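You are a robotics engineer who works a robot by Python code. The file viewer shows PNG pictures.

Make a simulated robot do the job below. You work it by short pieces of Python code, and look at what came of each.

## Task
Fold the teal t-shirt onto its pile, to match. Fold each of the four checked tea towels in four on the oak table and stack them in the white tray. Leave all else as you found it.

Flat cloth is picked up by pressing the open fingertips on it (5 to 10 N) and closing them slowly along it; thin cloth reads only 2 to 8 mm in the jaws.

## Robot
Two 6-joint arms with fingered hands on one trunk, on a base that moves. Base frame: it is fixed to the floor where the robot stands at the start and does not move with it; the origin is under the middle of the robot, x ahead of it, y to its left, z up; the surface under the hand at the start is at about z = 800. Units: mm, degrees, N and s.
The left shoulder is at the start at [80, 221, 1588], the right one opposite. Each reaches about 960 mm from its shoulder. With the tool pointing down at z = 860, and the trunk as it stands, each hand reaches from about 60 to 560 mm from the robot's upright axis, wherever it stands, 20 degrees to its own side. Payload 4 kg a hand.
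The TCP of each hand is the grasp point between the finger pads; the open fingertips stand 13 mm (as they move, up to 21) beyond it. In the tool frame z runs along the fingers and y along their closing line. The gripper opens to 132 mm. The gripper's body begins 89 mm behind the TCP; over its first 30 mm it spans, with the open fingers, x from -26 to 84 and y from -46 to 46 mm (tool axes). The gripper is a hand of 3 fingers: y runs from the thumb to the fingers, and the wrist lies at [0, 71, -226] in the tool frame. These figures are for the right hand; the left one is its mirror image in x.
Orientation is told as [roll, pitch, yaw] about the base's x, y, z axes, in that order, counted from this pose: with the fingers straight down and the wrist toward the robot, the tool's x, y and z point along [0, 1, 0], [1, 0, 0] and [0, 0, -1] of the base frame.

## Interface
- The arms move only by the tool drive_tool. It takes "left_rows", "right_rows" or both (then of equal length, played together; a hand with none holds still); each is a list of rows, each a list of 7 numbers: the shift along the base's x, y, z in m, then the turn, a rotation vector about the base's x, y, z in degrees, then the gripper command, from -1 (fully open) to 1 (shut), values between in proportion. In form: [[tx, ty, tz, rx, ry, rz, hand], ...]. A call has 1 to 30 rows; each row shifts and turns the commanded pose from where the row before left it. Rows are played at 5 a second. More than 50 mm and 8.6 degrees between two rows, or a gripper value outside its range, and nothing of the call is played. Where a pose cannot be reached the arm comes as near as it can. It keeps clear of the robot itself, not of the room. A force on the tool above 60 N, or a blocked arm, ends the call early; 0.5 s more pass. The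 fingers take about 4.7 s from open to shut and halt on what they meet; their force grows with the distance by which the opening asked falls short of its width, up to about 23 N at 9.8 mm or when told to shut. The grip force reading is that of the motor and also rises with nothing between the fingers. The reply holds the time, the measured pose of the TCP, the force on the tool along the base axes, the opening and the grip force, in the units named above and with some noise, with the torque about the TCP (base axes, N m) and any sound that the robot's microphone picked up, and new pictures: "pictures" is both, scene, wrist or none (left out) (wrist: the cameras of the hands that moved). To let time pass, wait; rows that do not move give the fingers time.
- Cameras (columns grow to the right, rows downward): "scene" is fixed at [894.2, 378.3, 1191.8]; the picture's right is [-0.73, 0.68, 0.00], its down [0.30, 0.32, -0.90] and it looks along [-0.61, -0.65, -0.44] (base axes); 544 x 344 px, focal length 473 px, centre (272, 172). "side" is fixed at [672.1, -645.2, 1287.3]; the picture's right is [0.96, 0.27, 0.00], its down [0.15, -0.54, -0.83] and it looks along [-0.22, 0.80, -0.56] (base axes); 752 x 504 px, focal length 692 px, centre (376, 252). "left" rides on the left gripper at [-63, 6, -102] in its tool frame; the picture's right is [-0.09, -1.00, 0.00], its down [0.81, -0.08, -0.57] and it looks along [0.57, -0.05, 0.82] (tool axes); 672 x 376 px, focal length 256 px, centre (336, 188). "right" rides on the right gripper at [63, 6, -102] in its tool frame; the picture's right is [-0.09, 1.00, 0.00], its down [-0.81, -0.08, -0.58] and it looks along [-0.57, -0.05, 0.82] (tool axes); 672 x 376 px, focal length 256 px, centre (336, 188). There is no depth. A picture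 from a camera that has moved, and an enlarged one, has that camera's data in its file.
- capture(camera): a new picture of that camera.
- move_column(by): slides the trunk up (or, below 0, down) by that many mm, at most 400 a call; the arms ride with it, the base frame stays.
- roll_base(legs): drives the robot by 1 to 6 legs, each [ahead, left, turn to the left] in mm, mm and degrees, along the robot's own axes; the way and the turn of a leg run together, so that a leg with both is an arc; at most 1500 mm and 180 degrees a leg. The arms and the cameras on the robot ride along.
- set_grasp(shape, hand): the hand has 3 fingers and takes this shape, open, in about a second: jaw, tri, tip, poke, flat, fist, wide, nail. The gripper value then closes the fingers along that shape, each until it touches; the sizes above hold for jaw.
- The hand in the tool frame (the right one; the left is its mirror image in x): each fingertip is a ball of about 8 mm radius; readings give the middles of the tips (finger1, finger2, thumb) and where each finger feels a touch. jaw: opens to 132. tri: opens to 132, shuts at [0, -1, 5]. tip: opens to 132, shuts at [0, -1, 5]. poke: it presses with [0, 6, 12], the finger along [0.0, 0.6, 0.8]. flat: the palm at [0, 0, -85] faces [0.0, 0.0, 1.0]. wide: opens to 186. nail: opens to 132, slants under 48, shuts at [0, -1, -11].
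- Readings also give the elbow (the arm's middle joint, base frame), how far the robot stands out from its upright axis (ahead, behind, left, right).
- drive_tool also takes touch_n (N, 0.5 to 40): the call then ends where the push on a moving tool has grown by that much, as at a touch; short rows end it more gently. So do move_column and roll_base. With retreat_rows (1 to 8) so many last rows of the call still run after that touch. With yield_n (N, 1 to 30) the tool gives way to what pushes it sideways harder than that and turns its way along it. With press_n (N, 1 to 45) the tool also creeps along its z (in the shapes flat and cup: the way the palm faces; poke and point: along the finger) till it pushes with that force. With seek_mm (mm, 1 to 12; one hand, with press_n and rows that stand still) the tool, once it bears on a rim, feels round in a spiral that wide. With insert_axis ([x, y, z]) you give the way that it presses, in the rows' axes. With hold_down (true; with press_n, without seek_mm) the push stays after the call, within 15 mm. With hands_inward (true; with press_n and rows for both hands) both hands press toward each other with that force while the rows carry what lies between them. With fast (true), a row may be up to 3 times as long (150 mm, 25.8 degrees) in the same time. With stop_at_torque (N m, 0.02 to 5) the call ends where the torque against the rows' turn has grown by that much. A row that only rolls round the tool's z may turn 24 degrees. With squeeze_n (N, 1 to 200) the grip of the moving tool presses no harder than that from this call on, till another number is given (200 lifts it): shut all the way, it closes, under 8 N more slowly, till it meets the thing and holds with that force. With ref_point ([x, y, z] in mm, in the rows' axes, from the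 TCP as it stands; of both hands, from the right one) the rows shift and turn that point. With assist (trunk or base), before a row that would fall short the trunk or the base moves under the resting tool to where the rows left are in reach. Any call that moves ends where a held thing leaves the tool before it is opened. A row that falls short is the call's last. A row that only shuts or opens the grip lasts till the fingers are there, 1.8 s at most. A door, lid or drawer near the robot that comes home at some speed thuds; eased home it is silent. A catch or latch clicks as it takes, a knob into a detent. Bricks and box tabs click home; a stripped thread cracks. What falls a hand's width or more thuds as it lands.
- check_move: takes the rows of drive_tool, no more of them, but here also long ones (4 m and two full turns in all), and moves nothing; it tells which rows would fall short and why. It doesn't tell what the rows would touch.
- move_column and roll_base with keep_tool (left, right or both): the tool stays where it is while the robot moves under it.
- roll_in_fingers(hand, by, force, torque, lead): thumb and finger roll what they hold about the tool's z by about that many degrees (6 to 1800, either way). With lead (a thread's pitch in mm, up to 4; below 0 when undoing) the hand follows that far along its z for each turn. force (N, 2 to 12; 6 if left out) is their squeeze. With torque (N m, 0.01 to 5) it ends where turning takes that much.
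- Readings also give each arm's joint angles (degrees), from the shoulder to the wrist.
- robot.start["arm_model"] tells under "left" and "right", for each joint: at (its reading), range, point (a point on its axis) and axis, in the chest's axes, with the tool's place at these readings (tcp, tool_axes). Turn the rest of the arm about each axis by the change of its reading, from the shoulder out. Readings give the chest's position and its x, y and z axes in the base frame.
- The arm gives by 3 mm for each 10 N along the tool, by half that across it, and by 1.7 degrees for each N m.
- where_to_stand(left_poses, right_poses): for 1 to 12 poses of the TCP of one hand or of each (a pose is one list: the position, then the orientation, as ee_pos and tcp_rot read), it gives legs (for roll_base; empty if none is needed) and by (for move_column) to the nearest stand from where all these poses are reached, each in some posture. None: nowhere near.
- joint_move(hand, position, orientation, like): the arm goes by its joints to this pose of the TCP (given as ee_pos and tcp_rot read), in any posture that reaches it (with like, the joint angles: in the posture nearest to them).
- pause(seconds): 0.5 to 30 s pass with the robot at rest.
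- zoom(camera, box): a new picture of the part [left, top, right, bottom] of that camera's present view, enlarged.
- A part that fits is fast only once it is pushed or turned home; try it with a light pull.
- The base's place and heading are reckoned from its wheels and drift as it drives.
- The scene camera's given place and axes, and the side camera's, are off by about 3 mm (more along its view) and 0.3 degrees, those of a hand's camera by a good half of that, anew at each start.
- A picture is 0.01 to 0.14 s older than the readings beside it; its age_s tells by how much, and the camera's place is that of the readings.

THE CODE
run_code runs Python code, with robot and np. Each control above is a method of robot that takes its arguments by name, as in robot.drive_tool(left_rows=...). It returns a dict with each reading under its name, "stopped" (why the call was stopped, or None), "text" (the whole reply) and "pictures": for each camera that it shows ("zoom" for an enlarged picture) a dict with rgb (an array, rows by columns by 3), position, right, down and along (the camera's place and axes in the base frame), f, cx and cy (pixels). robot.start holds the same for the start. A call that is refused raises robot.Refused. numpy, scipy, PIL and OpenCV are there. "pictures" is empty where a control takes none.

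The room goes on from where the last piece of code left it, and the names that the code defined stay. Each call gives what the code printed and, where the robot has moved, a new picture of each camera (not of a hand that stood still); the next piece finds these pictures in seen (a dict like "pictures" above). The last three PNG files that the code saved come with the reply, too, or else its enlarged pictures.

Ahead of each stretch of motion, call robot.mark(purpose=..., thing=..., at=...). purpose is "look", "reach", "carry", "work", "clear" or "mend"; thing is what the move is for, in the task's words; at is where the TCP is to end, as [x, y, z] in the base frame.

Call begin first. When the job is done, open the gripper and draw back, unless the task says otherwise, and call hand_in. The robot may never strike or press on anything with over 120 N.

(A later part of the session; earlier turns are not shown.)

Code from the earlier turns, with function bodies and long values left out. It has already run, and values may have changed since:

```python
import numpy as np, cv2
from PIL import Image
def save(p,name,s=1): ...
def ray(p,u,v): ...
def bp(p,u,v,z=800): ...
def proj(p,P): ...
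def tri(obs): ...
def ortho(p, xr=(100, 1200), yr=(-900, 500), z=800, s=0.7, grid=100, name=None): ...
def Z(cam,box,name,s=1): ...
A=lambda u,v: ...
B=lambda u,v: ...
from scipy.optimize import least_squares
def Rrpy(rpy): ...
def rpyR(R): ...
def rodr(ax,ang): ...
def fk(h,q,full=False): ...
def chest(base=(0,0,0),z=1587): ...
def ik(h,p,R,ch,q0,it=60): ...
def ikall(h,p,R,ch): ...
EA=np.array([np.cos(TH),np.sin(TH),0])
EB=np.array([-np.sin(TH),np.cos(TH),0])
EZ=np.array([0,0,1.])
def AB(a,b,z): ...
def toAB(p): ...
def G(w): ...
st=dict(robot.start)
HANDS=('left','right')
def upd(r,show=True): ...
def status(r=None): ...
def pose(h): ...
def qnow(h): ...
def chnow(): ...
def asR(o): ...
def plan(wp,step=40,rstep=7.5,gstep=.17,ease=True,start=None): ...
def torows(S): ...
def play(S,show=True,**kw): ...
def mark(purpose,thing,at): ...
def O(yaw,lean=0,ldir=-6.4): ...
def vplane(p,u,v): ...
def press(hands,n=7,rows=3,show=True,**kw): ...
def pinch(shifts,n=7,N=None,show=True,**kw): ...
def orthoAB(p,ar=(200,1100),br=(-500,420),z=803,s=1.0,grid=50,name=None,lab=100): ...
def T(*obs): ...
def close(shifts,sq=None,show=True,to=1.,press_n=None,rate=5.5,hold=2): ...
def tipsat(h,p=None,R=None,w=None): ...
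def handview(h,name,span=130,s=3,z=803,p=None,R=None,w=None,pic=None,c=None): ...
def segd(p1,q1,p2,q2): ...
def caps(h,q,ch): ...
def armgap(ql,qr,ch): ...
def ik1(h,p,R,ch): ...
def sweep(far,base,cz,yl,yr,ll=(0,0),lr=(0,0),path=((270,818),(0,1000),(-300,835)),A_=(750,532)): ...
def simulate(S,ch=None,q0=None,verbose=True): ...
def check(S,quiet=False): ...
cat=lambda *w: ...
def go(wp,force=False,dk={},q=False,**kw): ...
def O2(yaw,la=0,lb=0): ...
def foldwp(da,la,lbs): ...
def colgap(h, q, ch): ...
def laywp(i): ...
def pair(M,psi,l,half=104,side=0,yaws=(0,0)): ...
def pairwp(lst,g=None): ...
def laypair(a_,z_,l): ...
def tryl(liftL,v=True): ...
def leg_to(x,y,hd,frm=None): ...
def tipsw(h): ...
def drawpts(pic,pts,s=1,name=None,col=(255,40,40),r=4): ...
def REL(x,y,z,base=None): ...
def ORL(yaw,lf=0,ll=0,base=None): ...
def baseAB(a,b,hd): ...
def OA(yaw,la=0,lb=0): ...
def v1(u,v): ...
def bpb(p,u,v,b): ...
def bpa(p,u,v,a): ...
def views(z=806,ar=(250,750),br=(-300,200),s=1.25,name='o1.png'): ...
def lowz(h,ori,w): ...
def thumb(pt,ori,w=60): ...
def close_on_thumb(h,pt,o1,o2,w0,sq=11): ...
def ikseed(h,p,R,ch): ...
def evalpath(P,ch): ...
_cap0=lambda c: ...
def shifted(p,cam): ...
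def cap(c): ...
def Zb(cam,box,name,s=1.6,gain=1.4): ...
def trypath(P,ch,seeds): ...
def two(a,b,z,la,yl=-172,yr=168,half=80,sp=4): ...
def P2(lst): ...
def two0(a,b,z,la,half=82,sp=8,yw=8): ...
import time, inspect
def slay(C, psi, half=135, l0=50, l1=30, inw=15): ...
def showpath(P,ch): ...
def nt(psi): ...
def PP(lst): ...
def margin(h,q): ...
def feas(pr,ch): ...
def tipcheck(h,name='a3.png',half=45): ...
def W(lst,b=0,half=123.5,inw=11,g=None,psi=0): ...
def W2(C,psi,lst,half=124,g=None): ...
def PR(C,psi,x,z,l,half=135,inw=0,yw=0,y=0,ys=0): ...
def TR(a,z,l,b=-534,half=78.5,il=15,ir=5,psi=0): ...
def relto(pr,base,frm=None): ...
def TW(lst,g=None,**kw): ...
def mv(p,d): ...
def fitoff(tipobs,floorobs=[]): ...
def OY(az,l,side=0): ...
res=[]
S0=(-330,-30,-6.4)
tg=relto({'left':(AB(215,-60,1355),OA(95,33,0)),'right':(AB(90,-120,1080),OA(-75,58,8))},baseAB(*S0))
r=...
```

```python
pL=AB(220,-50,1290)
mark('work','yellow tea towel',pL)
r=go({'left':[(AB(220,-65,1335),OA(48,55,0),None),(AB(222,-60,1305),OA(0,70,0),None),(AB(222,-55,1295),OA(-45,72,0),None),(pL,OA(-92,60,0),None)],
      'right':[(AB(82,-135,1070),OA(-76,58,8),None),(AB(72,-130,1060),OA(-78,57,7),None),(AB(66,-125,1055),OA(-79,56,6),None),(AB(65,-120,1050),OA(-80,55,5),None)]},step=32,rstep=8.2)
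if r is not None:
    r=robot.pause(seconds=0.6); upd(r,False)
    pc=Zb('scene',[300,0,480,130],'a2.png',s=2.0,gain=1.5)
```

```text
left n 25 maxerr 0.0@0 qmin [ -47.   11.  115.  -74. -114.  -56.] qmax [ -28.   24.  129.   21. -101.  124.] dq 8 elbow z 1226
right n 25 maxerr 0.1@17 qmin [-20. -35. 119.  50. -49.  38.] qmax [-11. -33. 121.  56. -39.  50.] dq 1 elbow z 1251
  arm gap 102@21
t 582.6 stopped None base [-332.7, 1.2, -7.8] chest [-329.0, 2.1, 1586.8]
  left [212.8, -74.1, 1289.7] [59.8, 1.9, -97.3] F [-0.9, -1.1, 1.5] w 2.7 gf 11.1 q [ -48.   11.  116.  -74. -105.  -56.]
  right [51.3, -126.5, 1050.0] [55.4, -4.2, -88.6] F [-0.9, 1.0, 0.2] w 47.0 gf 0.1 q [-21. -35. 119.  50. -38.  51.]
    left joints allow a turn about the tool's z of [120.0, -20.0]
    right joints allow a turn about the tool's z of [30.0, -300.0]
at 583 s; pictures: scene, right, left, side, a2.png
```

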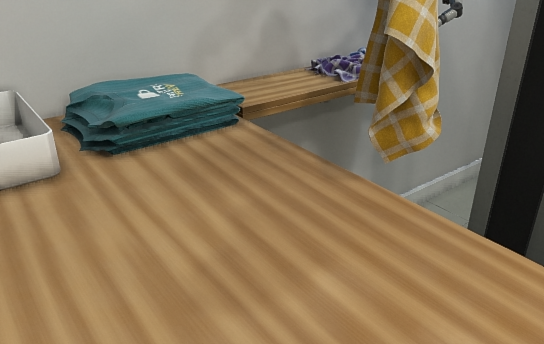

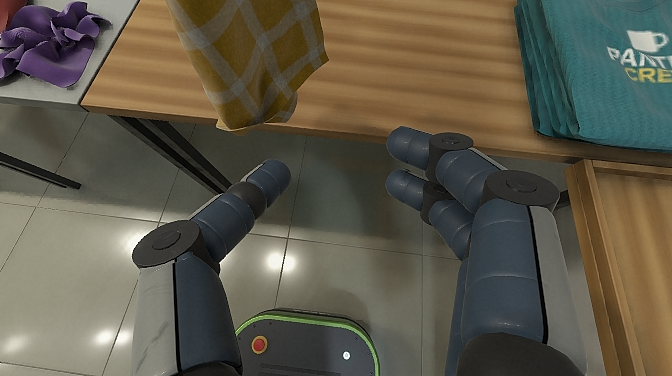

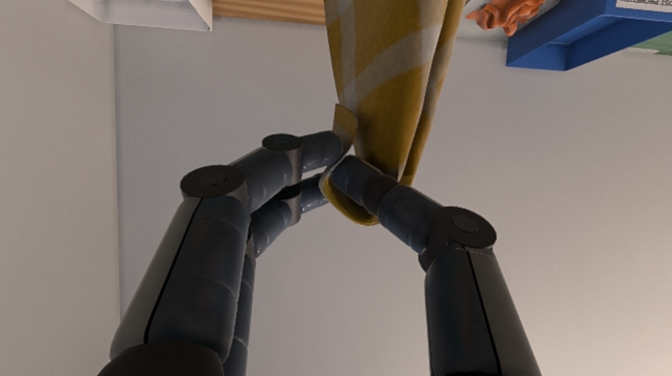

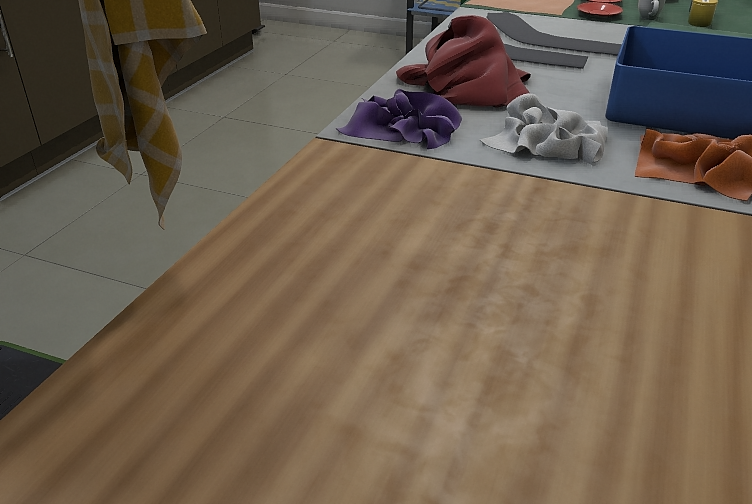

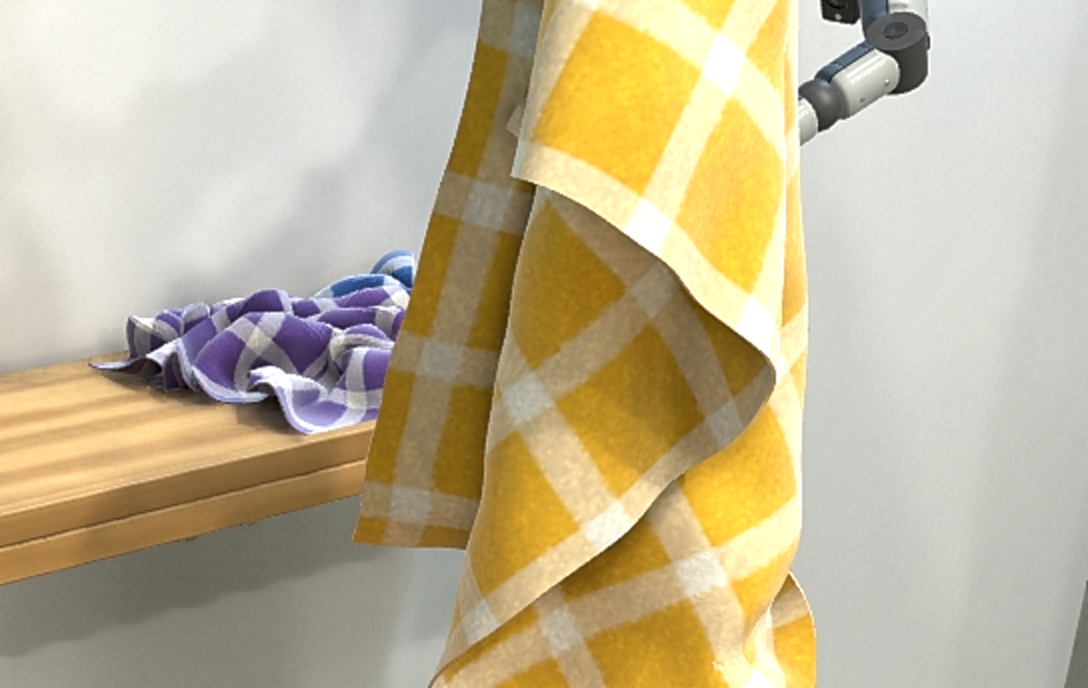

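```python
ps=Zb('side',[60,0,230,115],'a1.png',s=1.4,gain=1.8)
pc=Zb('scene',[365,0,475,70],'a2.png',s=2.0,gain=1.5)
im=np.array(Image.open('a2.png').convert('RGB'))
uv,d=proj(pc,np.array(tipsat('right')))
for (u,v),dd in zip(uv,d): cv2.circle(im,(int(u),int(v)),int(8*pc['f']/dd),(255,0,0),1)
Image.fromarray(im).save('a2.png'); print(uv.round())
pr=cap('right')
print('table near edge',[toAB(bp(pr,u,v,802)).round() for u,v in ((83,105),(300,127),(570,157))],'left edge',[toAB(bp(pr,u,v,802)).round() for u,v in ((140,2),)])
```

```text
[[295. 143.]
 [315. 238.]
 [598. 250.]]
table near edge [array([261., 330., 802.]), array([248., -44., 802.]), array([ 228., -469.,  802.])] left edge [array([518., 322., 802.])]
at 585 s; pictures: a1.png, a2.png
```

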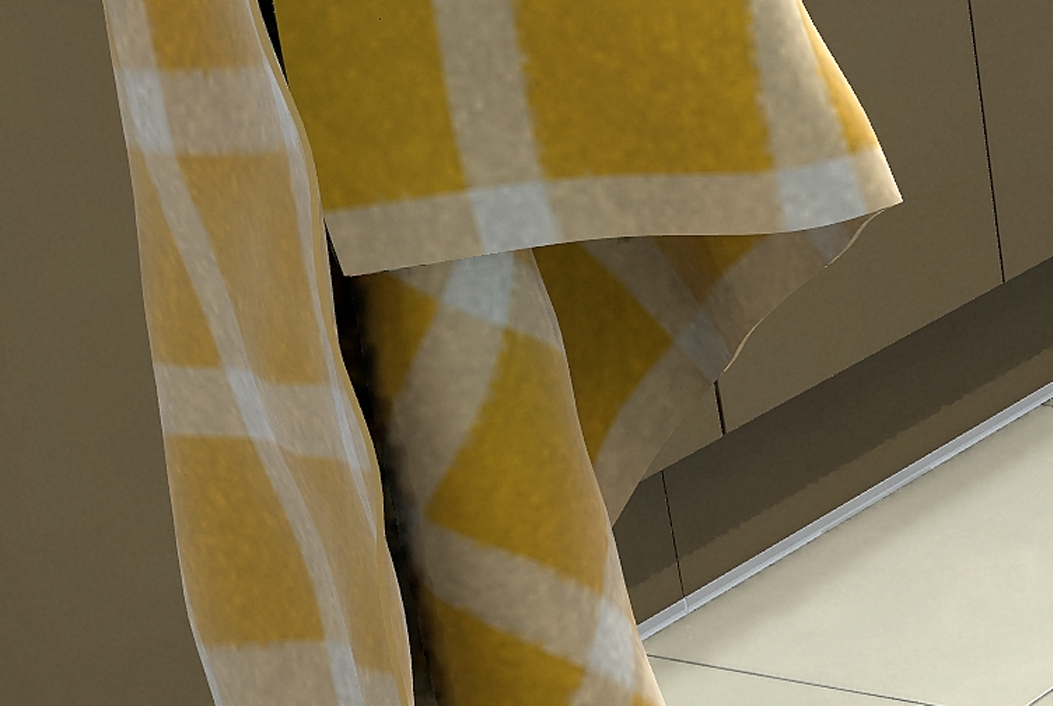

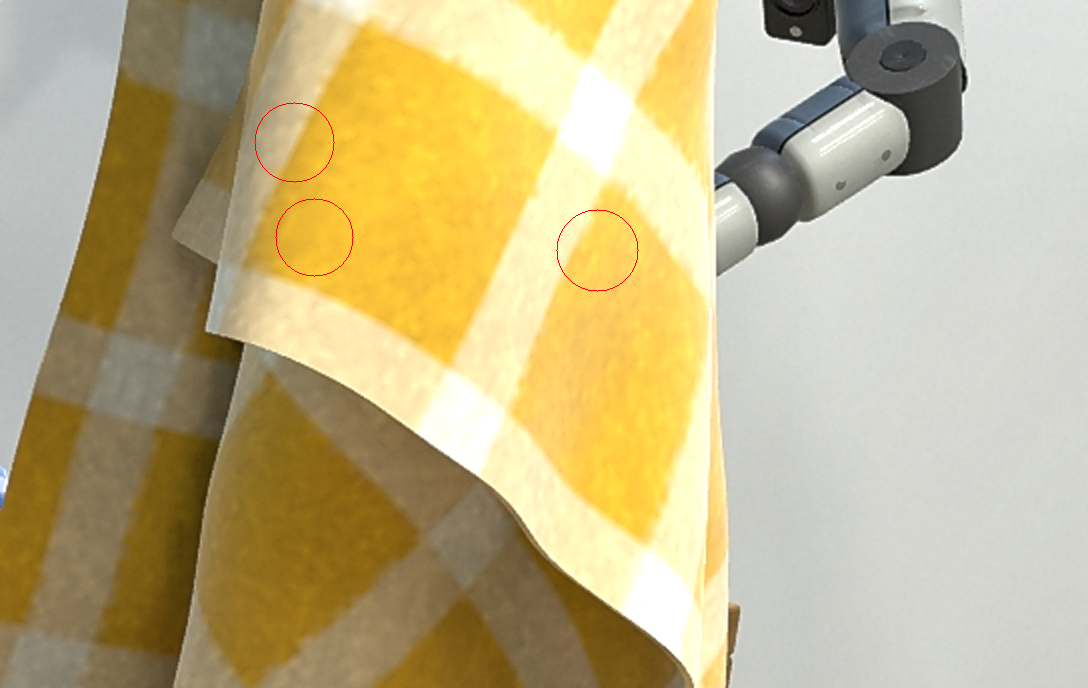

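```python
s0=_cap0('side'); c0=_cap0('scene')
print('side corner',toAB(bp(s0,317,138,802)).round(1),'edge',toAB(bp(s0,0,420,802)).round(1),toAB(bp(s0,752,216,802)).round(1))
print('scene edge',toAB(bp(c0,544,270,802)).round(1),toAB(bp(c0,243,118,802)).round(1))
pz=Zb('right',[60,70,620,190],'a1.png',s=2.0,gain=1.4)
```

```text
side corner [259.3 367.2 802. ] edge [ 255.7 -288.4  802. ] [911.5 364.3 802. ]
scene edge [262.6 289.1 802. ] [ 255.2 -434.9  802. ]
at 585 s; pictures: a1.png
```

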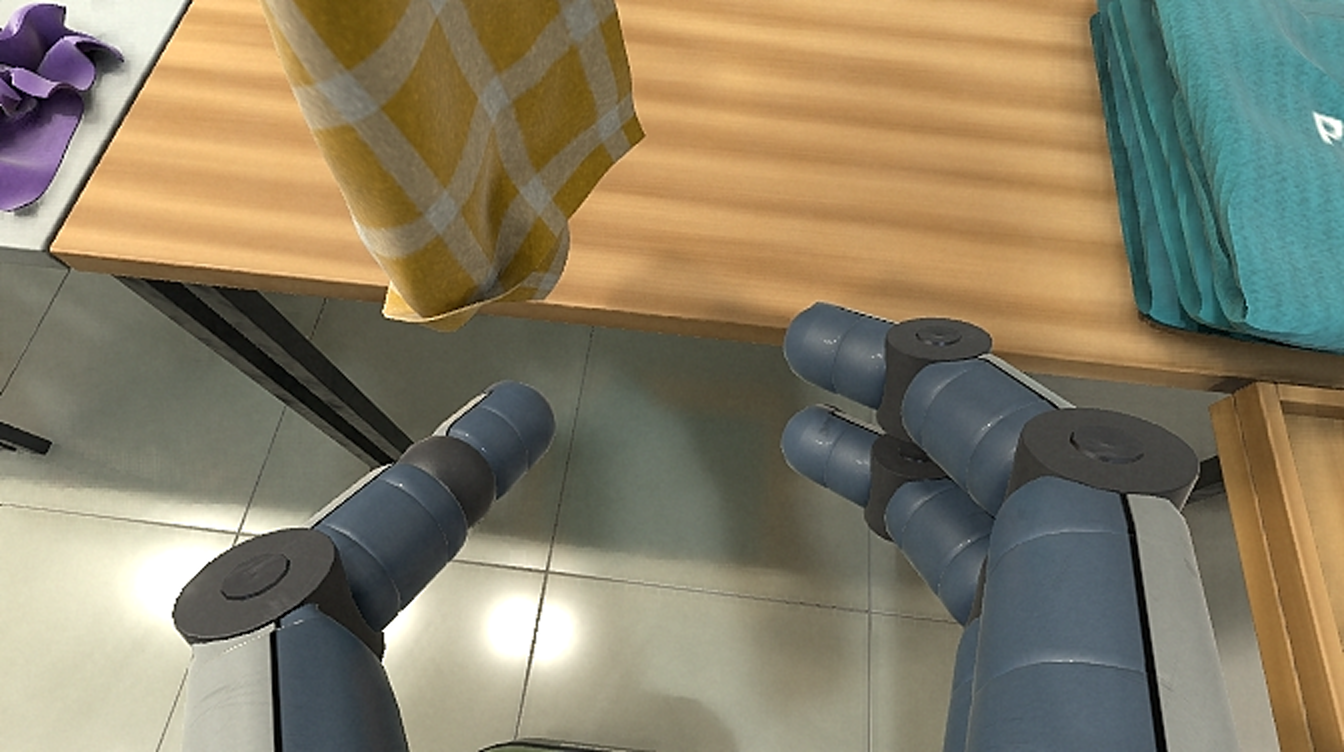

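```python
EA0,EB0=EA.copy(),EB.copy(); FR=np.zeros(3); ORG=np.zeros(3); RZ=np.eye(3)
def setFR(x):
    global FR,ORG,RZ,EA,EB
    FR=np.array(x,float); ORG=np.array([x[0],x[1],0.]); RZ=rodr([0,0,1],np.radians(x[2])); EA=RZ@EA0; EB=RZ@EB0
def AB(a,b,z): return ORG+a*EA+b*EB+z*EZ
def V(a,b,z): return a*EA+b*EB+z*EZ
def toAB(p): p=np.asarray(p,float)-ORG; return np.array([p@EA,p@EB,p[2]])
def O2(yaw,la=0,lb=0): return O(yaw+FR[2],np.hypot(la,lb),-6.4+FR[2]+np.degrees(np.arctan2(lb,la)))
def baseAB(a,b,hd): p=AB(a,b,0); return (float(p[0]),float(p[1]),hd+float(FR[2]))
def shifted(p,cam):
    if cam in('scene','side'):
        p=dict(p); p.setdefault('raw',{k:np.array(p[k],float) for k in('position','right','down','along')}); w=p['raw']
        p['position']=ORG+RZ@w['position']
        for k in('right','down','along'): p[k]=RZ@w[k]
    return p
re=lambda p: shifted(p,'scene') if 'raw' in p else p
exec(inspect.getsource(orthoAB).replace('P=AA[...,None]*EA','P=ORG+AA[...,None]*EA'))
def fitFR(pts=[],lines=[],tips=[],pairs=[],prior=None):
    """pts: (handpic,uv,(a,b,z)); lines: (handpic,uv,z,'a'|'b',value); tips: (fixedpic,point_reckoned,uv); pairs: (fixedpic,uv,handpic,uv,z|None)"""
    x0=FR.copy()
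    def res(x):
        setFR(x); e=[]
        for p,uv,X in pts: e+=list((toAB(bp(p,*uv,X[2]))-X)[:2])
        for p,uv,z,k,val in lines: e.append(toAB(bp(p,*uv,z))['ab'.index(k)]-val)
        for p,X,uv0 in tips:
            uv,w=proj(re(p),X); e+=list(2*(uv-np.array(uv0))*w/p['f'])
        for p,uv0,ph,uvh,z in pairs:
            if z is None:
                o1,d1=ray(re(p),*uv0); o2,d2=ray(ph,*uvh); n=np.cross(d1,d2); e.append(2*(o1-o2)@n/np.linalg.norm(n))
            else:
                uv,w=proj(re(p),bp(ph,*uvh,z)); e+=list((uv-np.array(uv0))*w/p['f'])
        e+=[(x[0]-x0[0])*.02,(x[1]-x0[1])*.02,(x[2]-x0[2])*(prior or .5)]
        return np.array(e)
    s=least_squares(res,x0); setFR(s.x); print('FR',s.x.round(2),'res',s.fun[:-3].round(1))
fitFR(lines=[(pz,(52,250),802,'a',260),(pz,(300,279),802,'a',259),(pz,(700,323),802,'a',257),(pz,(1100,366),802,'a',255),(pz,(52,250),802,'b',367),(pz,(195,2),802,'b',366)])
pc=Zb('scene',[365,0,475,70],'a2.png',s=2.0,gain=1.5); ps=Zb('side',[60,0,230,115],'a1.png',s=1.4,gain=1.8)
im=np.array(Image.open('a2.png').convert('RGB'))
uv,d=proj(pc,np.array(tipsat('right')))
for (u,v),dd in zip(uv,d): cv2.circle(im,(int(u),int(v)),int(8*pc['f']/dd),(255,0,0),1)
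Image.fromarray(im).save('a2.png')
print('B',T((ps,344,275),(pc,173,235)),'bend',T((ps,902,200),(pc,206,331)))
print('base',toAB([*st['robot x, y, heading'][:2],0]).round(),[toAB(pose(h)[0]).round() for h in HANDS])
```

```text
FR [-14.4 -22.7  -2.2] res [ 0.7 -0.8 -0.5  0.6  0.4 -0.4]
B (array([ 250.2,  -35.1, 1072.4]), [(1.4, 4.3), (1.9, -4.3)]) bend (array([ 314. ,   27.6, 1073.6]), [(2.3, 7.2), (3.6, -8.3)])
base [-318.  -24.    0.] [array([ 232.,  -17., 1290.]), array([  80.,  -92., 1050.])]
at 585 s; pictures: a1.png, a2.png
```

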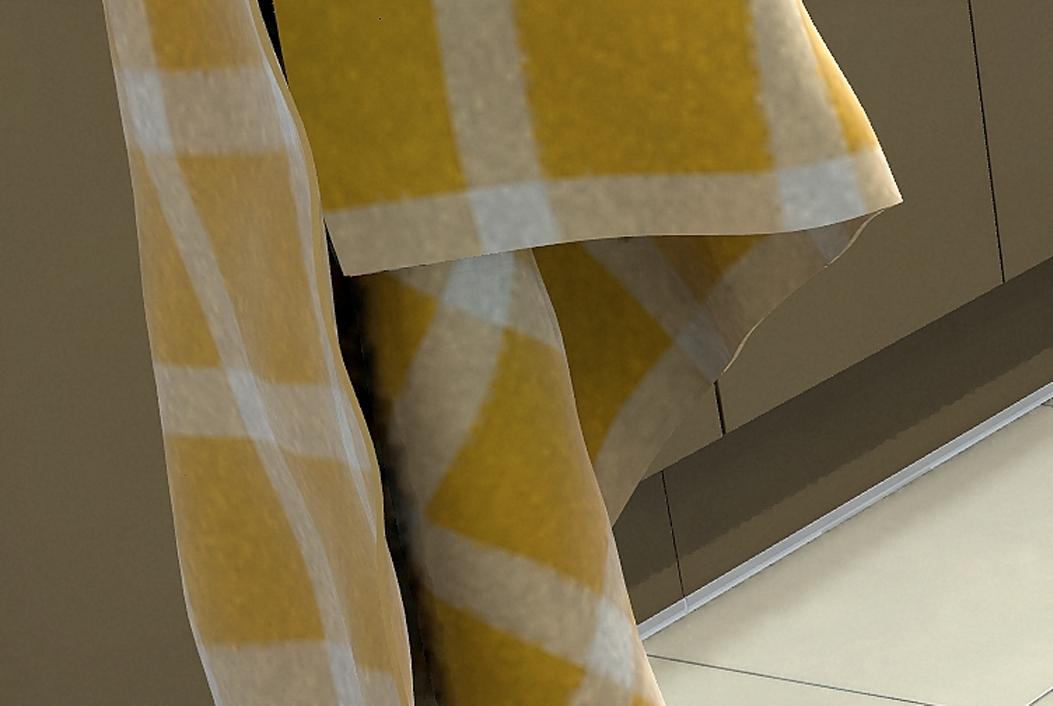

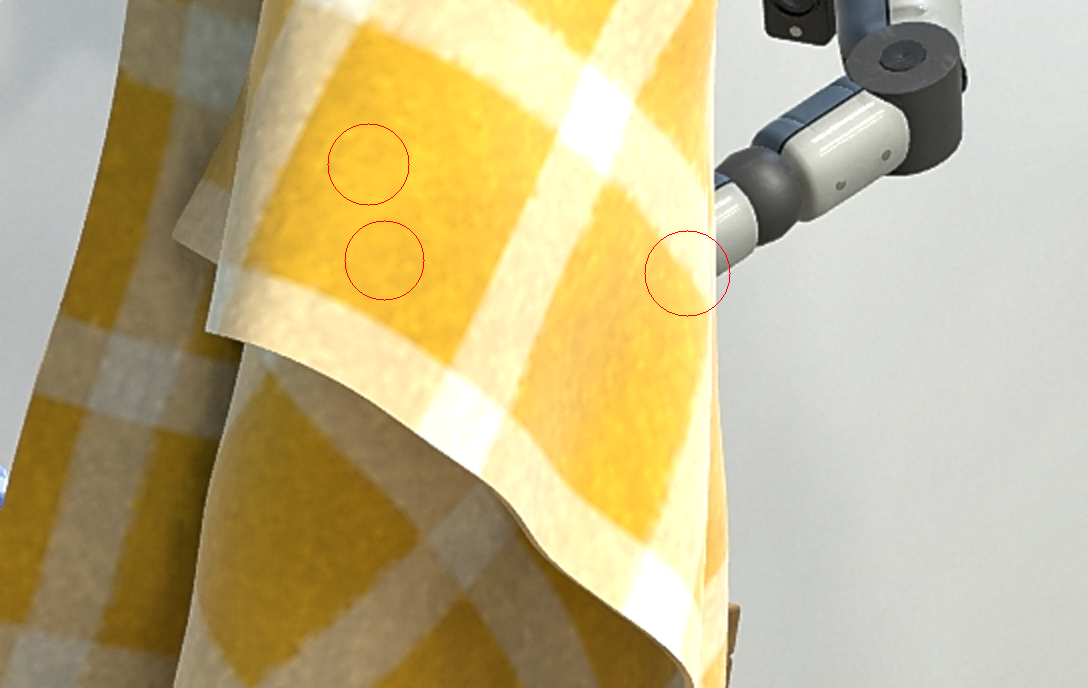

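```python
print('C edge',T((ps,345,392),(pc,58,318)),T((ps,368,462),(pc,33,392)))
print('C edge up',T((ps,283,68),(pc,118,65)),T((ps,308,152),(pc,112,130)))
print('C inner stripe',T((ps,245,405),(pc,135,370)),T((ps,150,110),(pc,215,90)))
print('flap',T((ps,325,212),(pc,205,178)))
for z in (1060,1080,1100): print(z,toAB(bp(ps,325,220,z)).round(),toAB(bp(ps,140,220,z)).round())
```

```text
C edge (array([ 258.9,  -49.7, 1058.7]), [(2.4, 6.5), (2.8, -6.3)]) (array([ 261.8,  -50.9, 1047.6]), [(3.6, 9.4), (4.0, -9.1)])
C edge up (array([ 255.5,  -43.6, 1102.5]), [(12.3, 37.5), (12.3, -36.4)]) (array([ 256.4,  -43.3, 1091.3]), [(9.0, 26.7), (9.4, -26.0)])
C inner stripe (array([ 238.2,  -49.4, 1051. ]), [(9.3, 23.8), (9.5, -22.9)]) (array([ 229.4,  -46.1, 1095.3]), [(9.7, 28.8), (9.8, -27.7)])
flap (array([ 246.8,  -32.6, 1081.2]), [(1.7, 5.1), (2.2, -5.2)])
1060 [ 197.   21. 1060.] [ 167.    9. 1060.]
1080 [ 245.  -31. 1080.] [ 217.  -42. 1080.]
1100 [ 292.  -82. 1100.] [ 268.  -92. 1100.]
at 585 s; pictures: none, as the robot has not moved
```

```python
pL=AB(232,-15,1295)
mark('work','yellow tea towel',pL)
r=go({'left':[(AB(232,-16,1292),OA(-60,68,0),None),(pL,OA(-25,72,0),None)],
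      'right':[(AB(120,-150,1065),OA(-50,52,25),G(40)),(AB(200,-170,1095),OA(-15,40,52),G(34))]},step=30,rstep=7)
if r is not None:
    r=robot.pause(seconds=0.6); upd(r,False)
    ps=Zb('side',[60,0,260,135],'a1.png',s=1.4,gain=1.8)
    pc=Zb('scene',[335,0,465,85],'a2.png',s=2.0,gain=1.5)
```

```text
left n 11 maxerr 0.0@0 qmin [ -47.    9.  115.  -74. -112.  -56.] qmax [ -42.   11.  124.  -37. -104.    6.] dq 7 elbow z 1222
right n 11 maxerr 0.2@2 qmin [ -21.  -35.   95.   50. -115.   -9.] qmax [ 20.   1. 119.  58. -38.  51.] dq 12 elbow z 1210
  arm gap 111@5
t 587.8 stopped None base [-332.7, 1.2, -7.8] chest [-327.9, 1.9, 1586.8]
  left [212.5, -71.8, 1294.6] [52.6, -59.7, -65.1] F [-1.2, -1.6, 1.9] w 2.5 gf 10.9 q [ -43.    8.  125.  -38. -112.    6.]
  right [157.3, -220.8, 1094.5] [63.8, -20.5, -36.2] F [-0.5, 1.6, 1.1] w 35.3 gf 0.1 q [  19.    0.   96.   57. -115.   -9.]
    left joints allow a turn about the tool's z of [180.0, -150.0]
    right joints allow a turn about the tool's z of [180.0, -160.0]
at 589 s; pictures: scene, right, left, side, a1.png, a2.png
```

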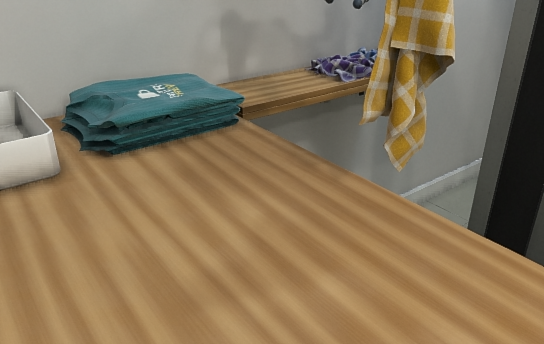

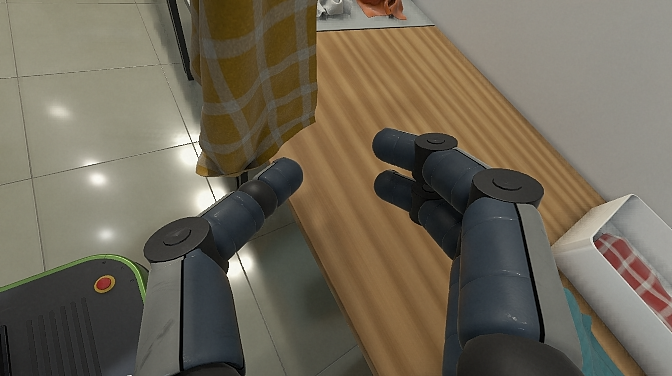

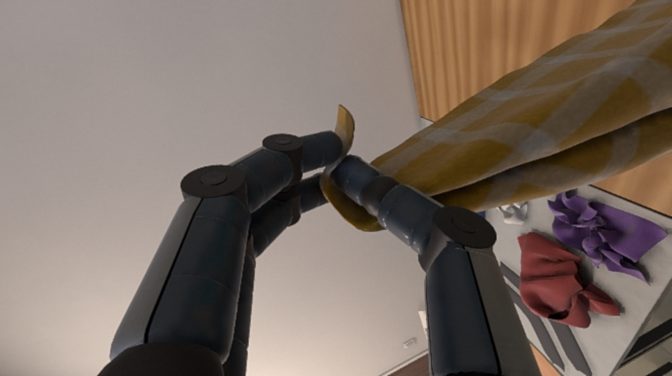

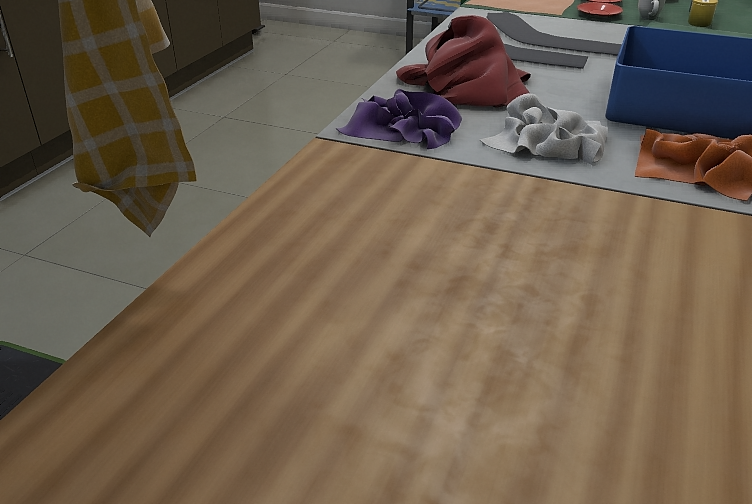

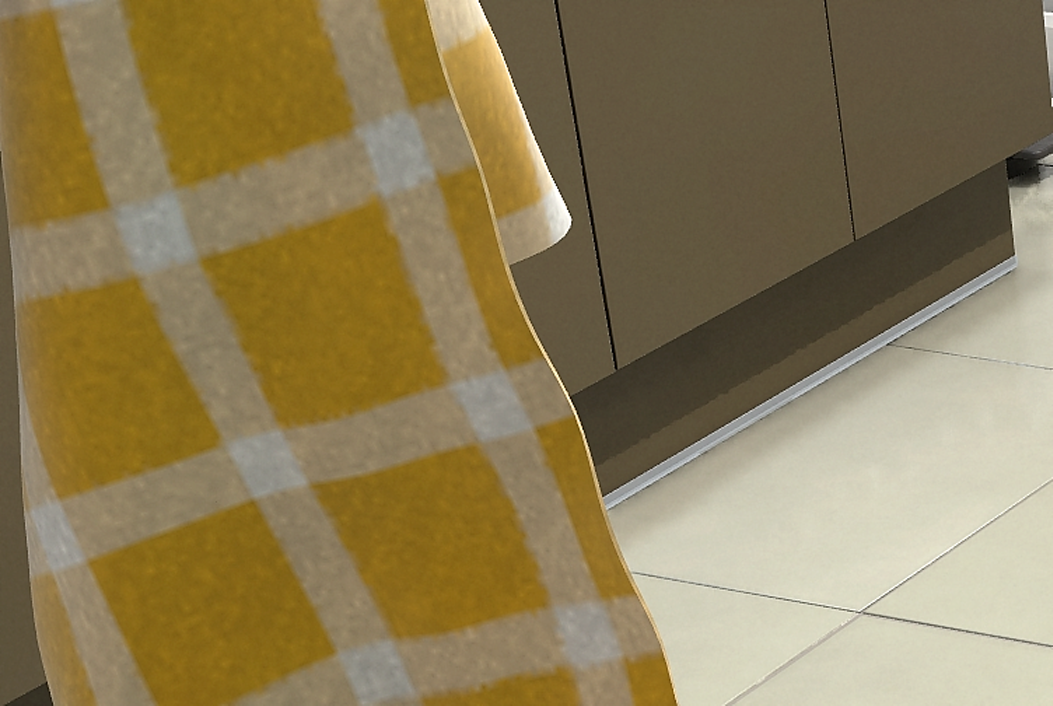

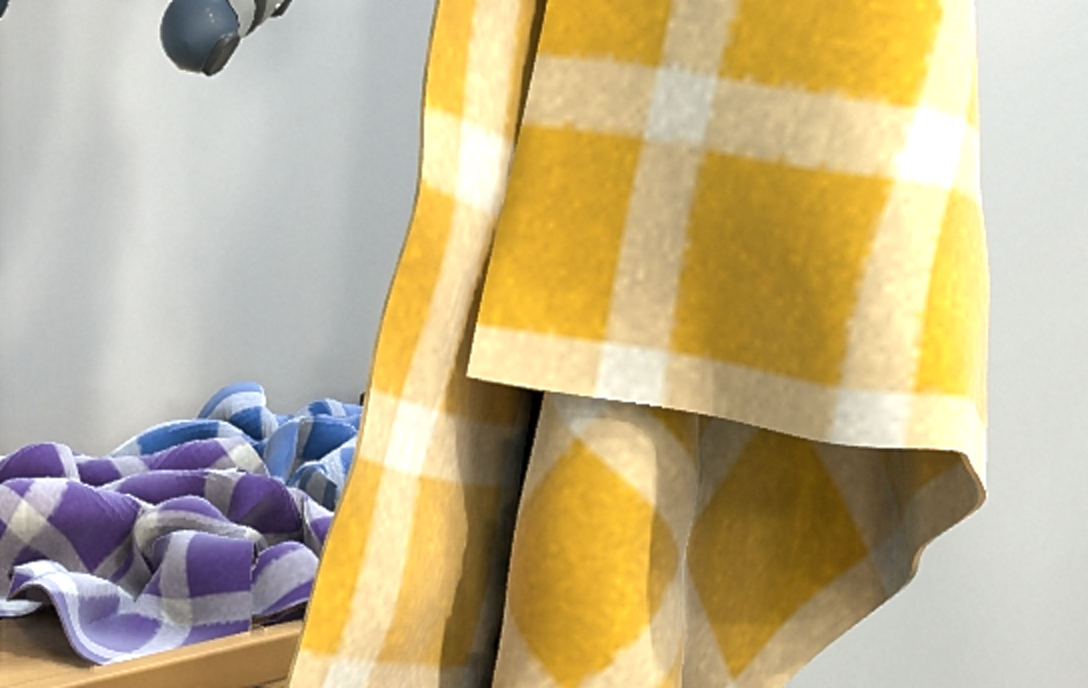

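```python
ps=Zb('side',[60,110,260,245],'a1.png',s=1.4,gain=1.8)
pc=Zb('scene',[335,70,465,175],'a2.png',s=1.8,gain=1.5)
s0=cap('side'); c0=cap('scene')
print('C',T((s0,195,180),(c0,360,123)))
ch=chnow()
for z in (1290,1200,1100):
  for yw in (-120,-140,-160):
    for l in range(20,80,5):
        q,e=ik('left',AB(200,-15,z),OA(yw,l,0),ch,[-47,11,116,-74,-105,-80])
        if e<1 and margin('left',q)>2: print(z,yw,l,q.round()); break
```

```text
C (array([303.3, -15.6, 924.5]), [(-0.1, -0.2), (-0.1, 0.1)])
1290 -120 25 [ -42.   20.  119.  -62. -111. -109.]
1290 -140 20 [ -41.   19.  121.  -53. -104. -127.]
1290 -160 20 [ -39.   16.  125.  -44.  -94. -142.]
1200 -120 20 [ -41.   14.  111.  -55. -107. -100.]
1200 -140 20 [ -41.   11.  115.  -52.  -95. -115.]
1200 -160 20 [ -39.    7.  119.  -44.  -83. -131.]
1100 -120 20 [-41.   9. 100. -53. -98. -87.]
1100 -140 20 [ -41.    5.  104.  -52.  -85. -102.]
1100 -160 20 [ -39.    2.  107.  -46.  -72. -119.]
at 589 s; pictures: a1.png, a2.png
```

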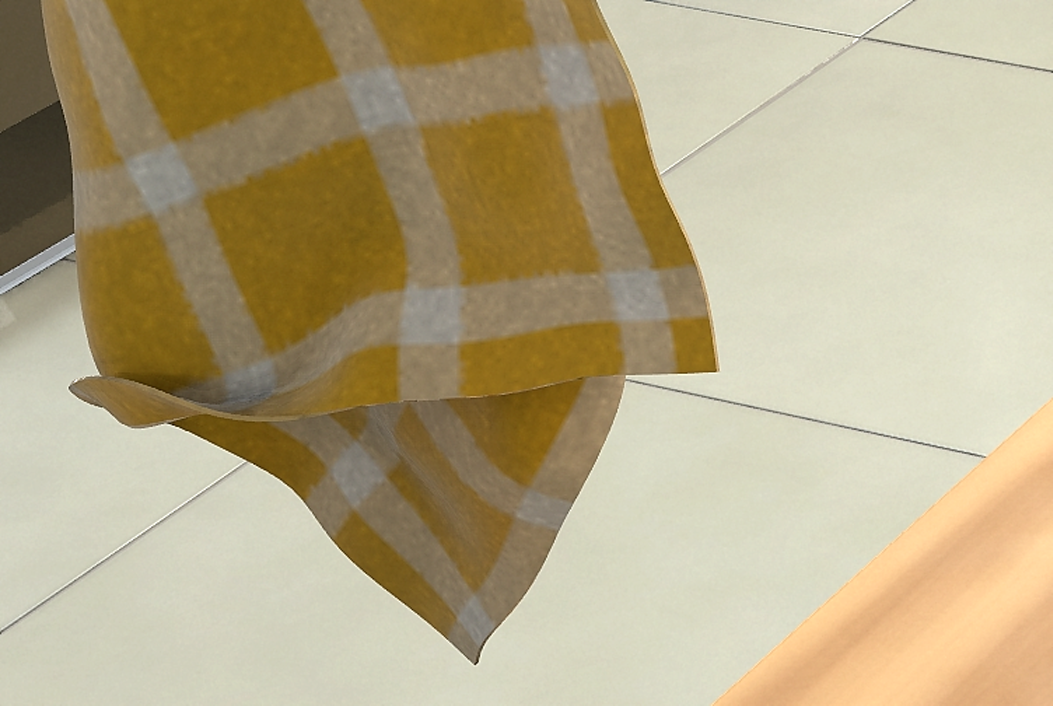

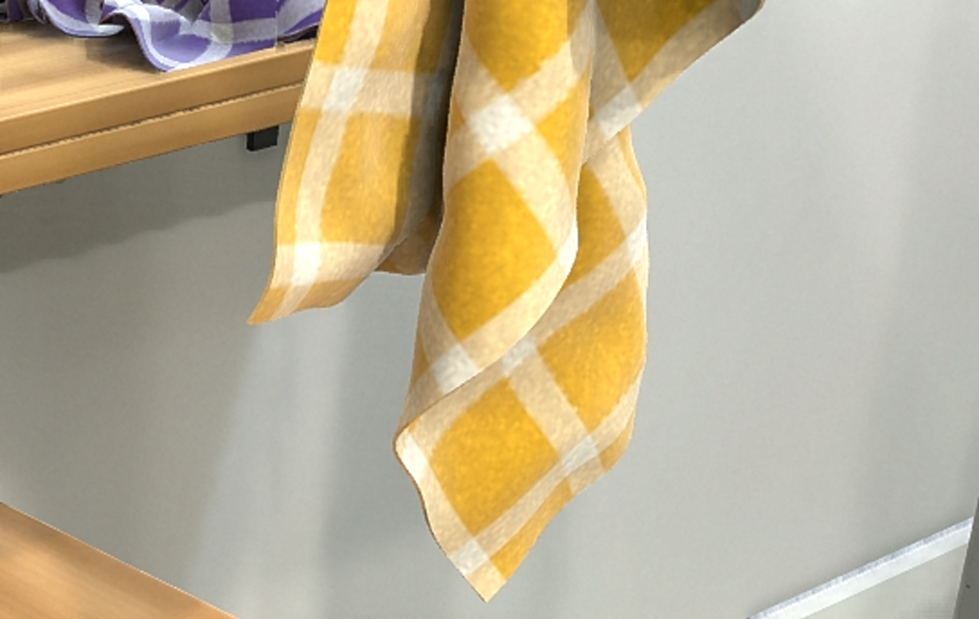

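```python
pL=AB(225,-5,1315)
mark('work','yellow tea towel',pL)
r=go({'left':[(AB(232,-12,1295),OA(-65,68,0),None),(AB(230,-10,1300),OA(-110,48,0),None),(pL,OA(-158,22,0),None)],
      'right':[(AB(200,-180,1060),OA(-10,38,52),G(34)),(AB(200,-190,1020),OA(-5,34,52),G(34)),(AB(200,-195,990),OA(0,30,52),G(34))]},step=30,rstep=8)
if r is not None:
    r=robot.pause(seconds=0.6); upd(r,False)
    ps=Zb('side',[0,0,300,245],'a1.png',s=1.4,gain=1.8)
    pc=Zb('scene',[300,0,500,175],'a2.png',s=2.0,gain=1.5)
```

```text
left n 19 maxerr 0.0@0 qmin [ -46.    8.  119.  -70. -112. -143.] qmax [-37.  20. 124. -37. -93.   6.] dq 9 elbow z 1222
right n 19 maxerr 0.1@2 qmin [  19.    1.   74.   40. -115.  -33.] qmax [  20.    8.   96.   57. -111.   -9.] dq 2 elbow z 1213
  arm gap 127@0
t 593.7 stopped None base [-332.7, 1.2, -7.8] chest [-327.4, 1.7, 1586.8]
  left [206.9, -62.1, 1315.5] [8.8, 20.2, -165.2] F [-0.4, 0.3, 0.2] w 2.5 gf 11.1 q [ -37.   19.  125.  -44.  -95. -143.]
  right [153.9, -245.5, 990.5] [56.3, -25.3, -22.7] F [-0.1, 1.0, 1.8] w 35.3 gf 0.0 q [  20.    7.   75.   40. -111.  -33.]
    left joints allow a turn about the tool's z of [30.0, -40.0]
    right joints allow a turn about the tool's z of [30.0, -140.0]
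at 595 s; pictures: scene, right, left, side, a1.png, a2.png
```

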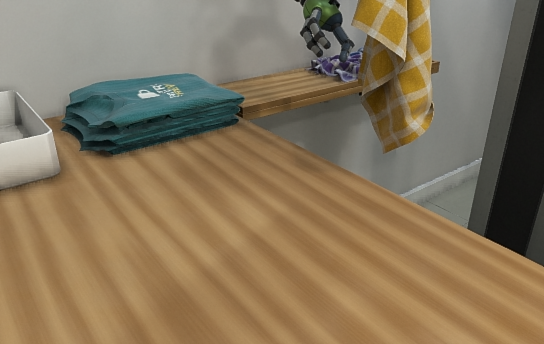

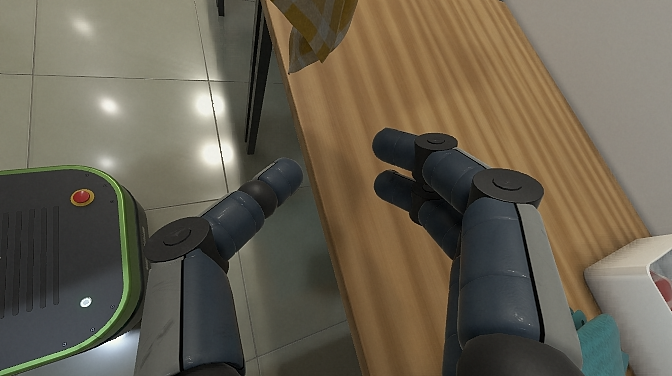

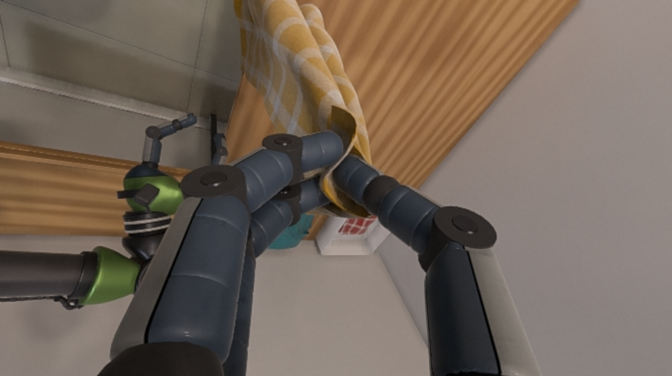

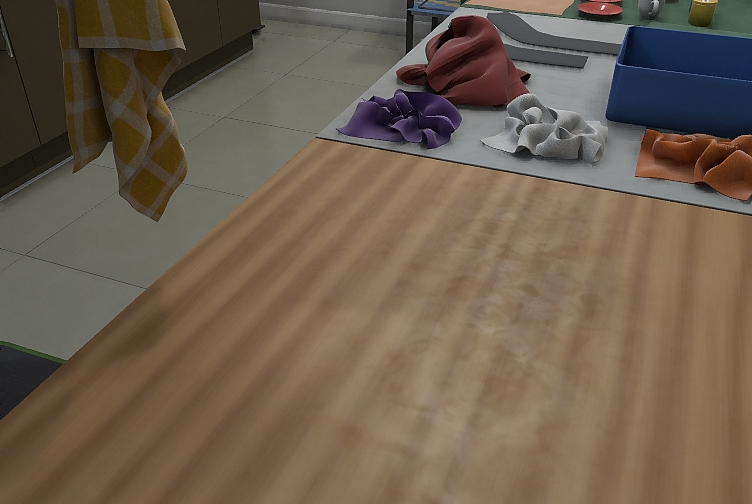

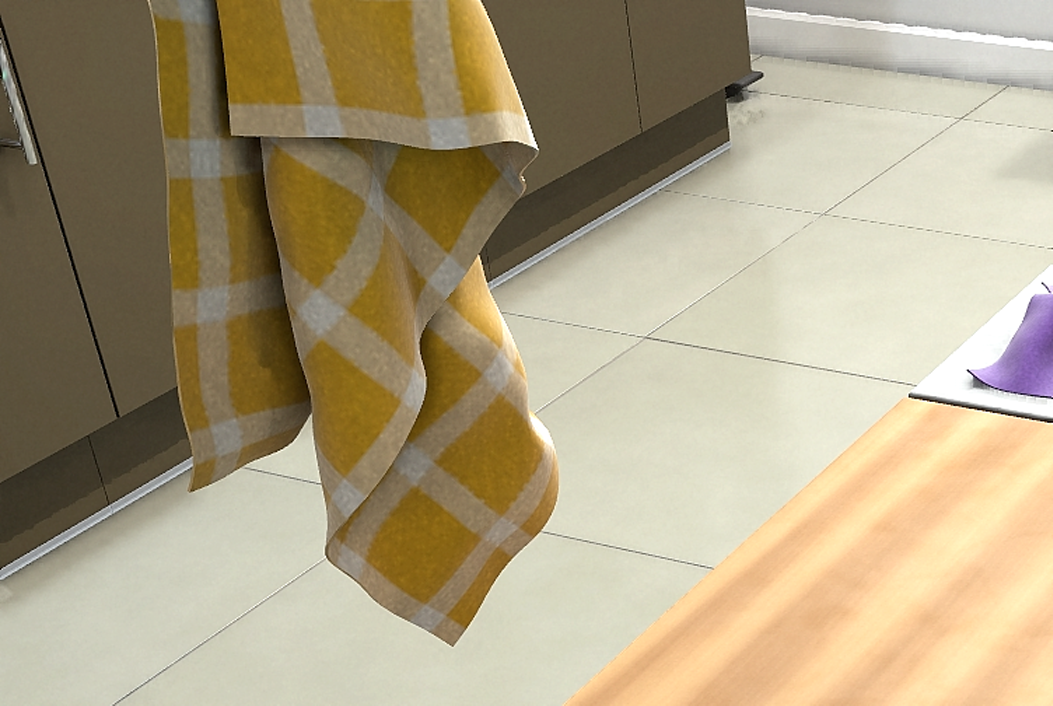

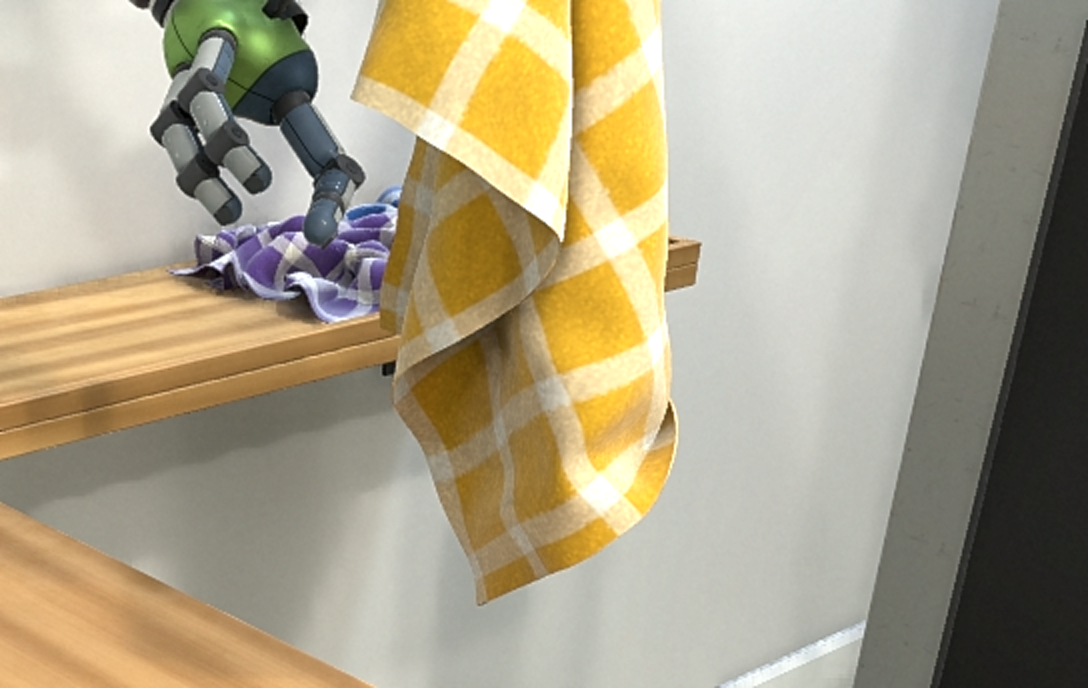

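```python
ps=Zb('side',[40,100,160,190],'a1.png',s=1.3,gain=1.8)
pr=Zb('right',[240,0,400,90],'a2.png',s=1.4,gain=1.7)
pc=Zb('scene',[345,45,425,110],'a3.png',s=1.6,gain=1.5)
```

```text
at 597 s; pictures: a1.png, a2.png, a3.png
```

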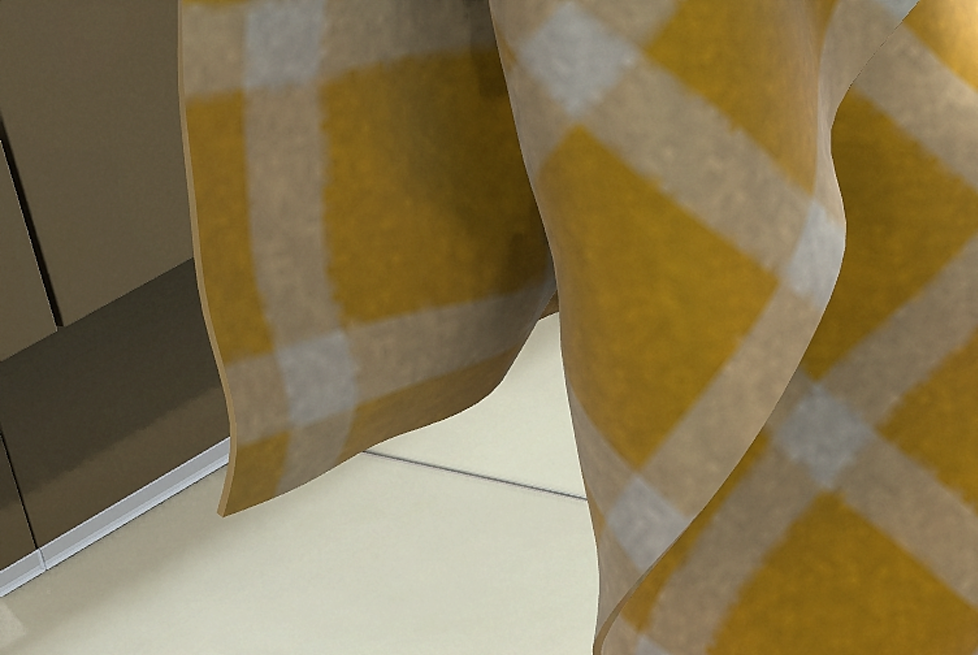

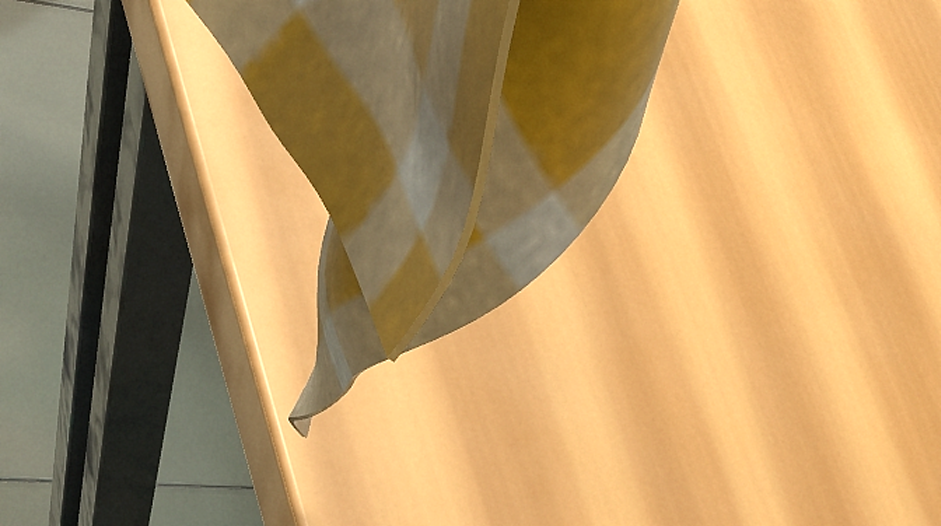

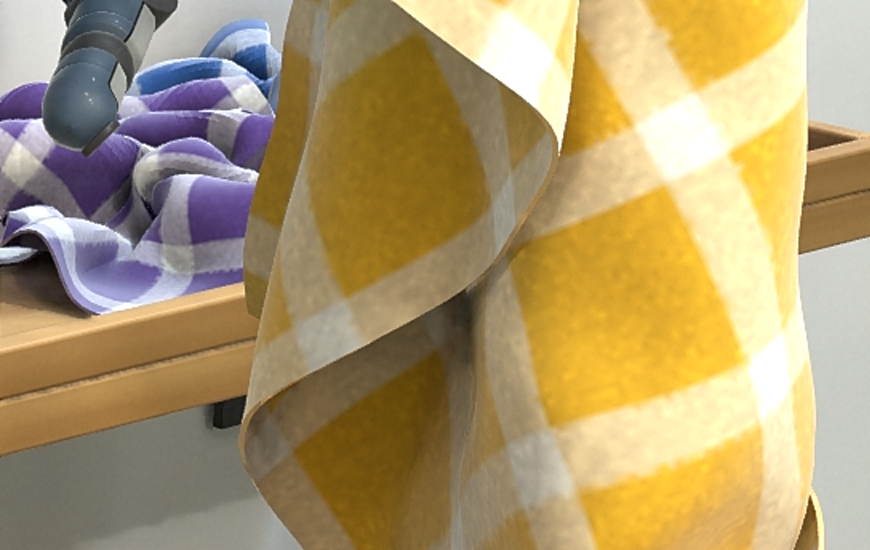

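```python
print('C',T((ps,221,517),(pr,394,361)),T((ps,221,517),(pr,394,361),(pc,247,315)))
print('cross',T((ps,316,378),(pr,418,180)))
print('edge 25',T((ps,226,365),(pr,478,205)))
print('bottom 12',T((ps,275,496),(pr,370,300)),'bottom 25',T((ps,342,465),(pr,345,245)))
print('next pleat',T((ps,600,650),(pc,243,450)))
```

```text
C (array([ 214.9, -105. ,  963.6]), [(5.7, -14.1), (-2.6, 20.3)]) (array([ 213.6, -101.3,  960.2]), [(23.9, -5.6), (-27.8, 16.5), (-8.6, -10.9)])
cross (array([219.1, -88. , 975.8]), [(0.2, -0.6), (-0.2, 1.3)])
edge 25 (array([ 219.4, -102.5,  984.7]), [(1.0, -3.2), (-0.8, 5.5)])
bottom 12 (array([214.9, -94.9, 962.2]), [(5.8, -15.6), (-2.6, 22.3)]) bottom 25 (array([215.2, -83.1, 960.5]), [(3.0, -8.8), (-1.3, 12.8)])
next pleat (array([242.3, -73.5, 935.3]), [(-18.0, -33.5), (-13.0, 22.8)])
at 597 s; pictures: none, as the robot has not moved
```

```python
o=OA(-8,20,54); p=AB(217,-86,987)
mark('reach','yellow tea towel',p)
r=go({'right':[(AB(210,-135,995),OA(-6,24,54),G(26)),(p,o,G(24))]},step=16)
if r is not None:
    pr=Zb('right',[220,40,470,220],'a1.png',s=1.4,gain=1.7)
    ps=Zb('side',[20,90,160,190],'a2.png',s=1.2,gain=1.8)
```

```text
right n 8 maxerr 0.1@1 qmin [   6.    8.   63.   40. -112.  -33.] qmax [  20.   14.   74.   50. -109.  -15.] dq 3 elbow z 1220
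  arm gap 199@8
t 598.9 stopped None base [-332.7, 1.2, -7.8] chest [-326.8, 1.8, 1586.8]
  left [207.1, -61.9, 1315.3] [8.8, 20.2, -165.1] F [0.1, 0.5, 0.1] w 2.5 gf 10.7 q [ -37.   19.  125.  -44.  -95. -143.]
  right [186.9, -140.8, 986.7] [56.8, -10.4, -22.0] F [-0.1, 0.7, 1.4] w 24.8 gf 0.1 q [   6.   14.   64.   49. -110.  -15.]
    right joints allow a turn about the tool's z of [180.0, -160.0]
at 599 s; pictures: scene, right, side, a1.png, a2.png
```

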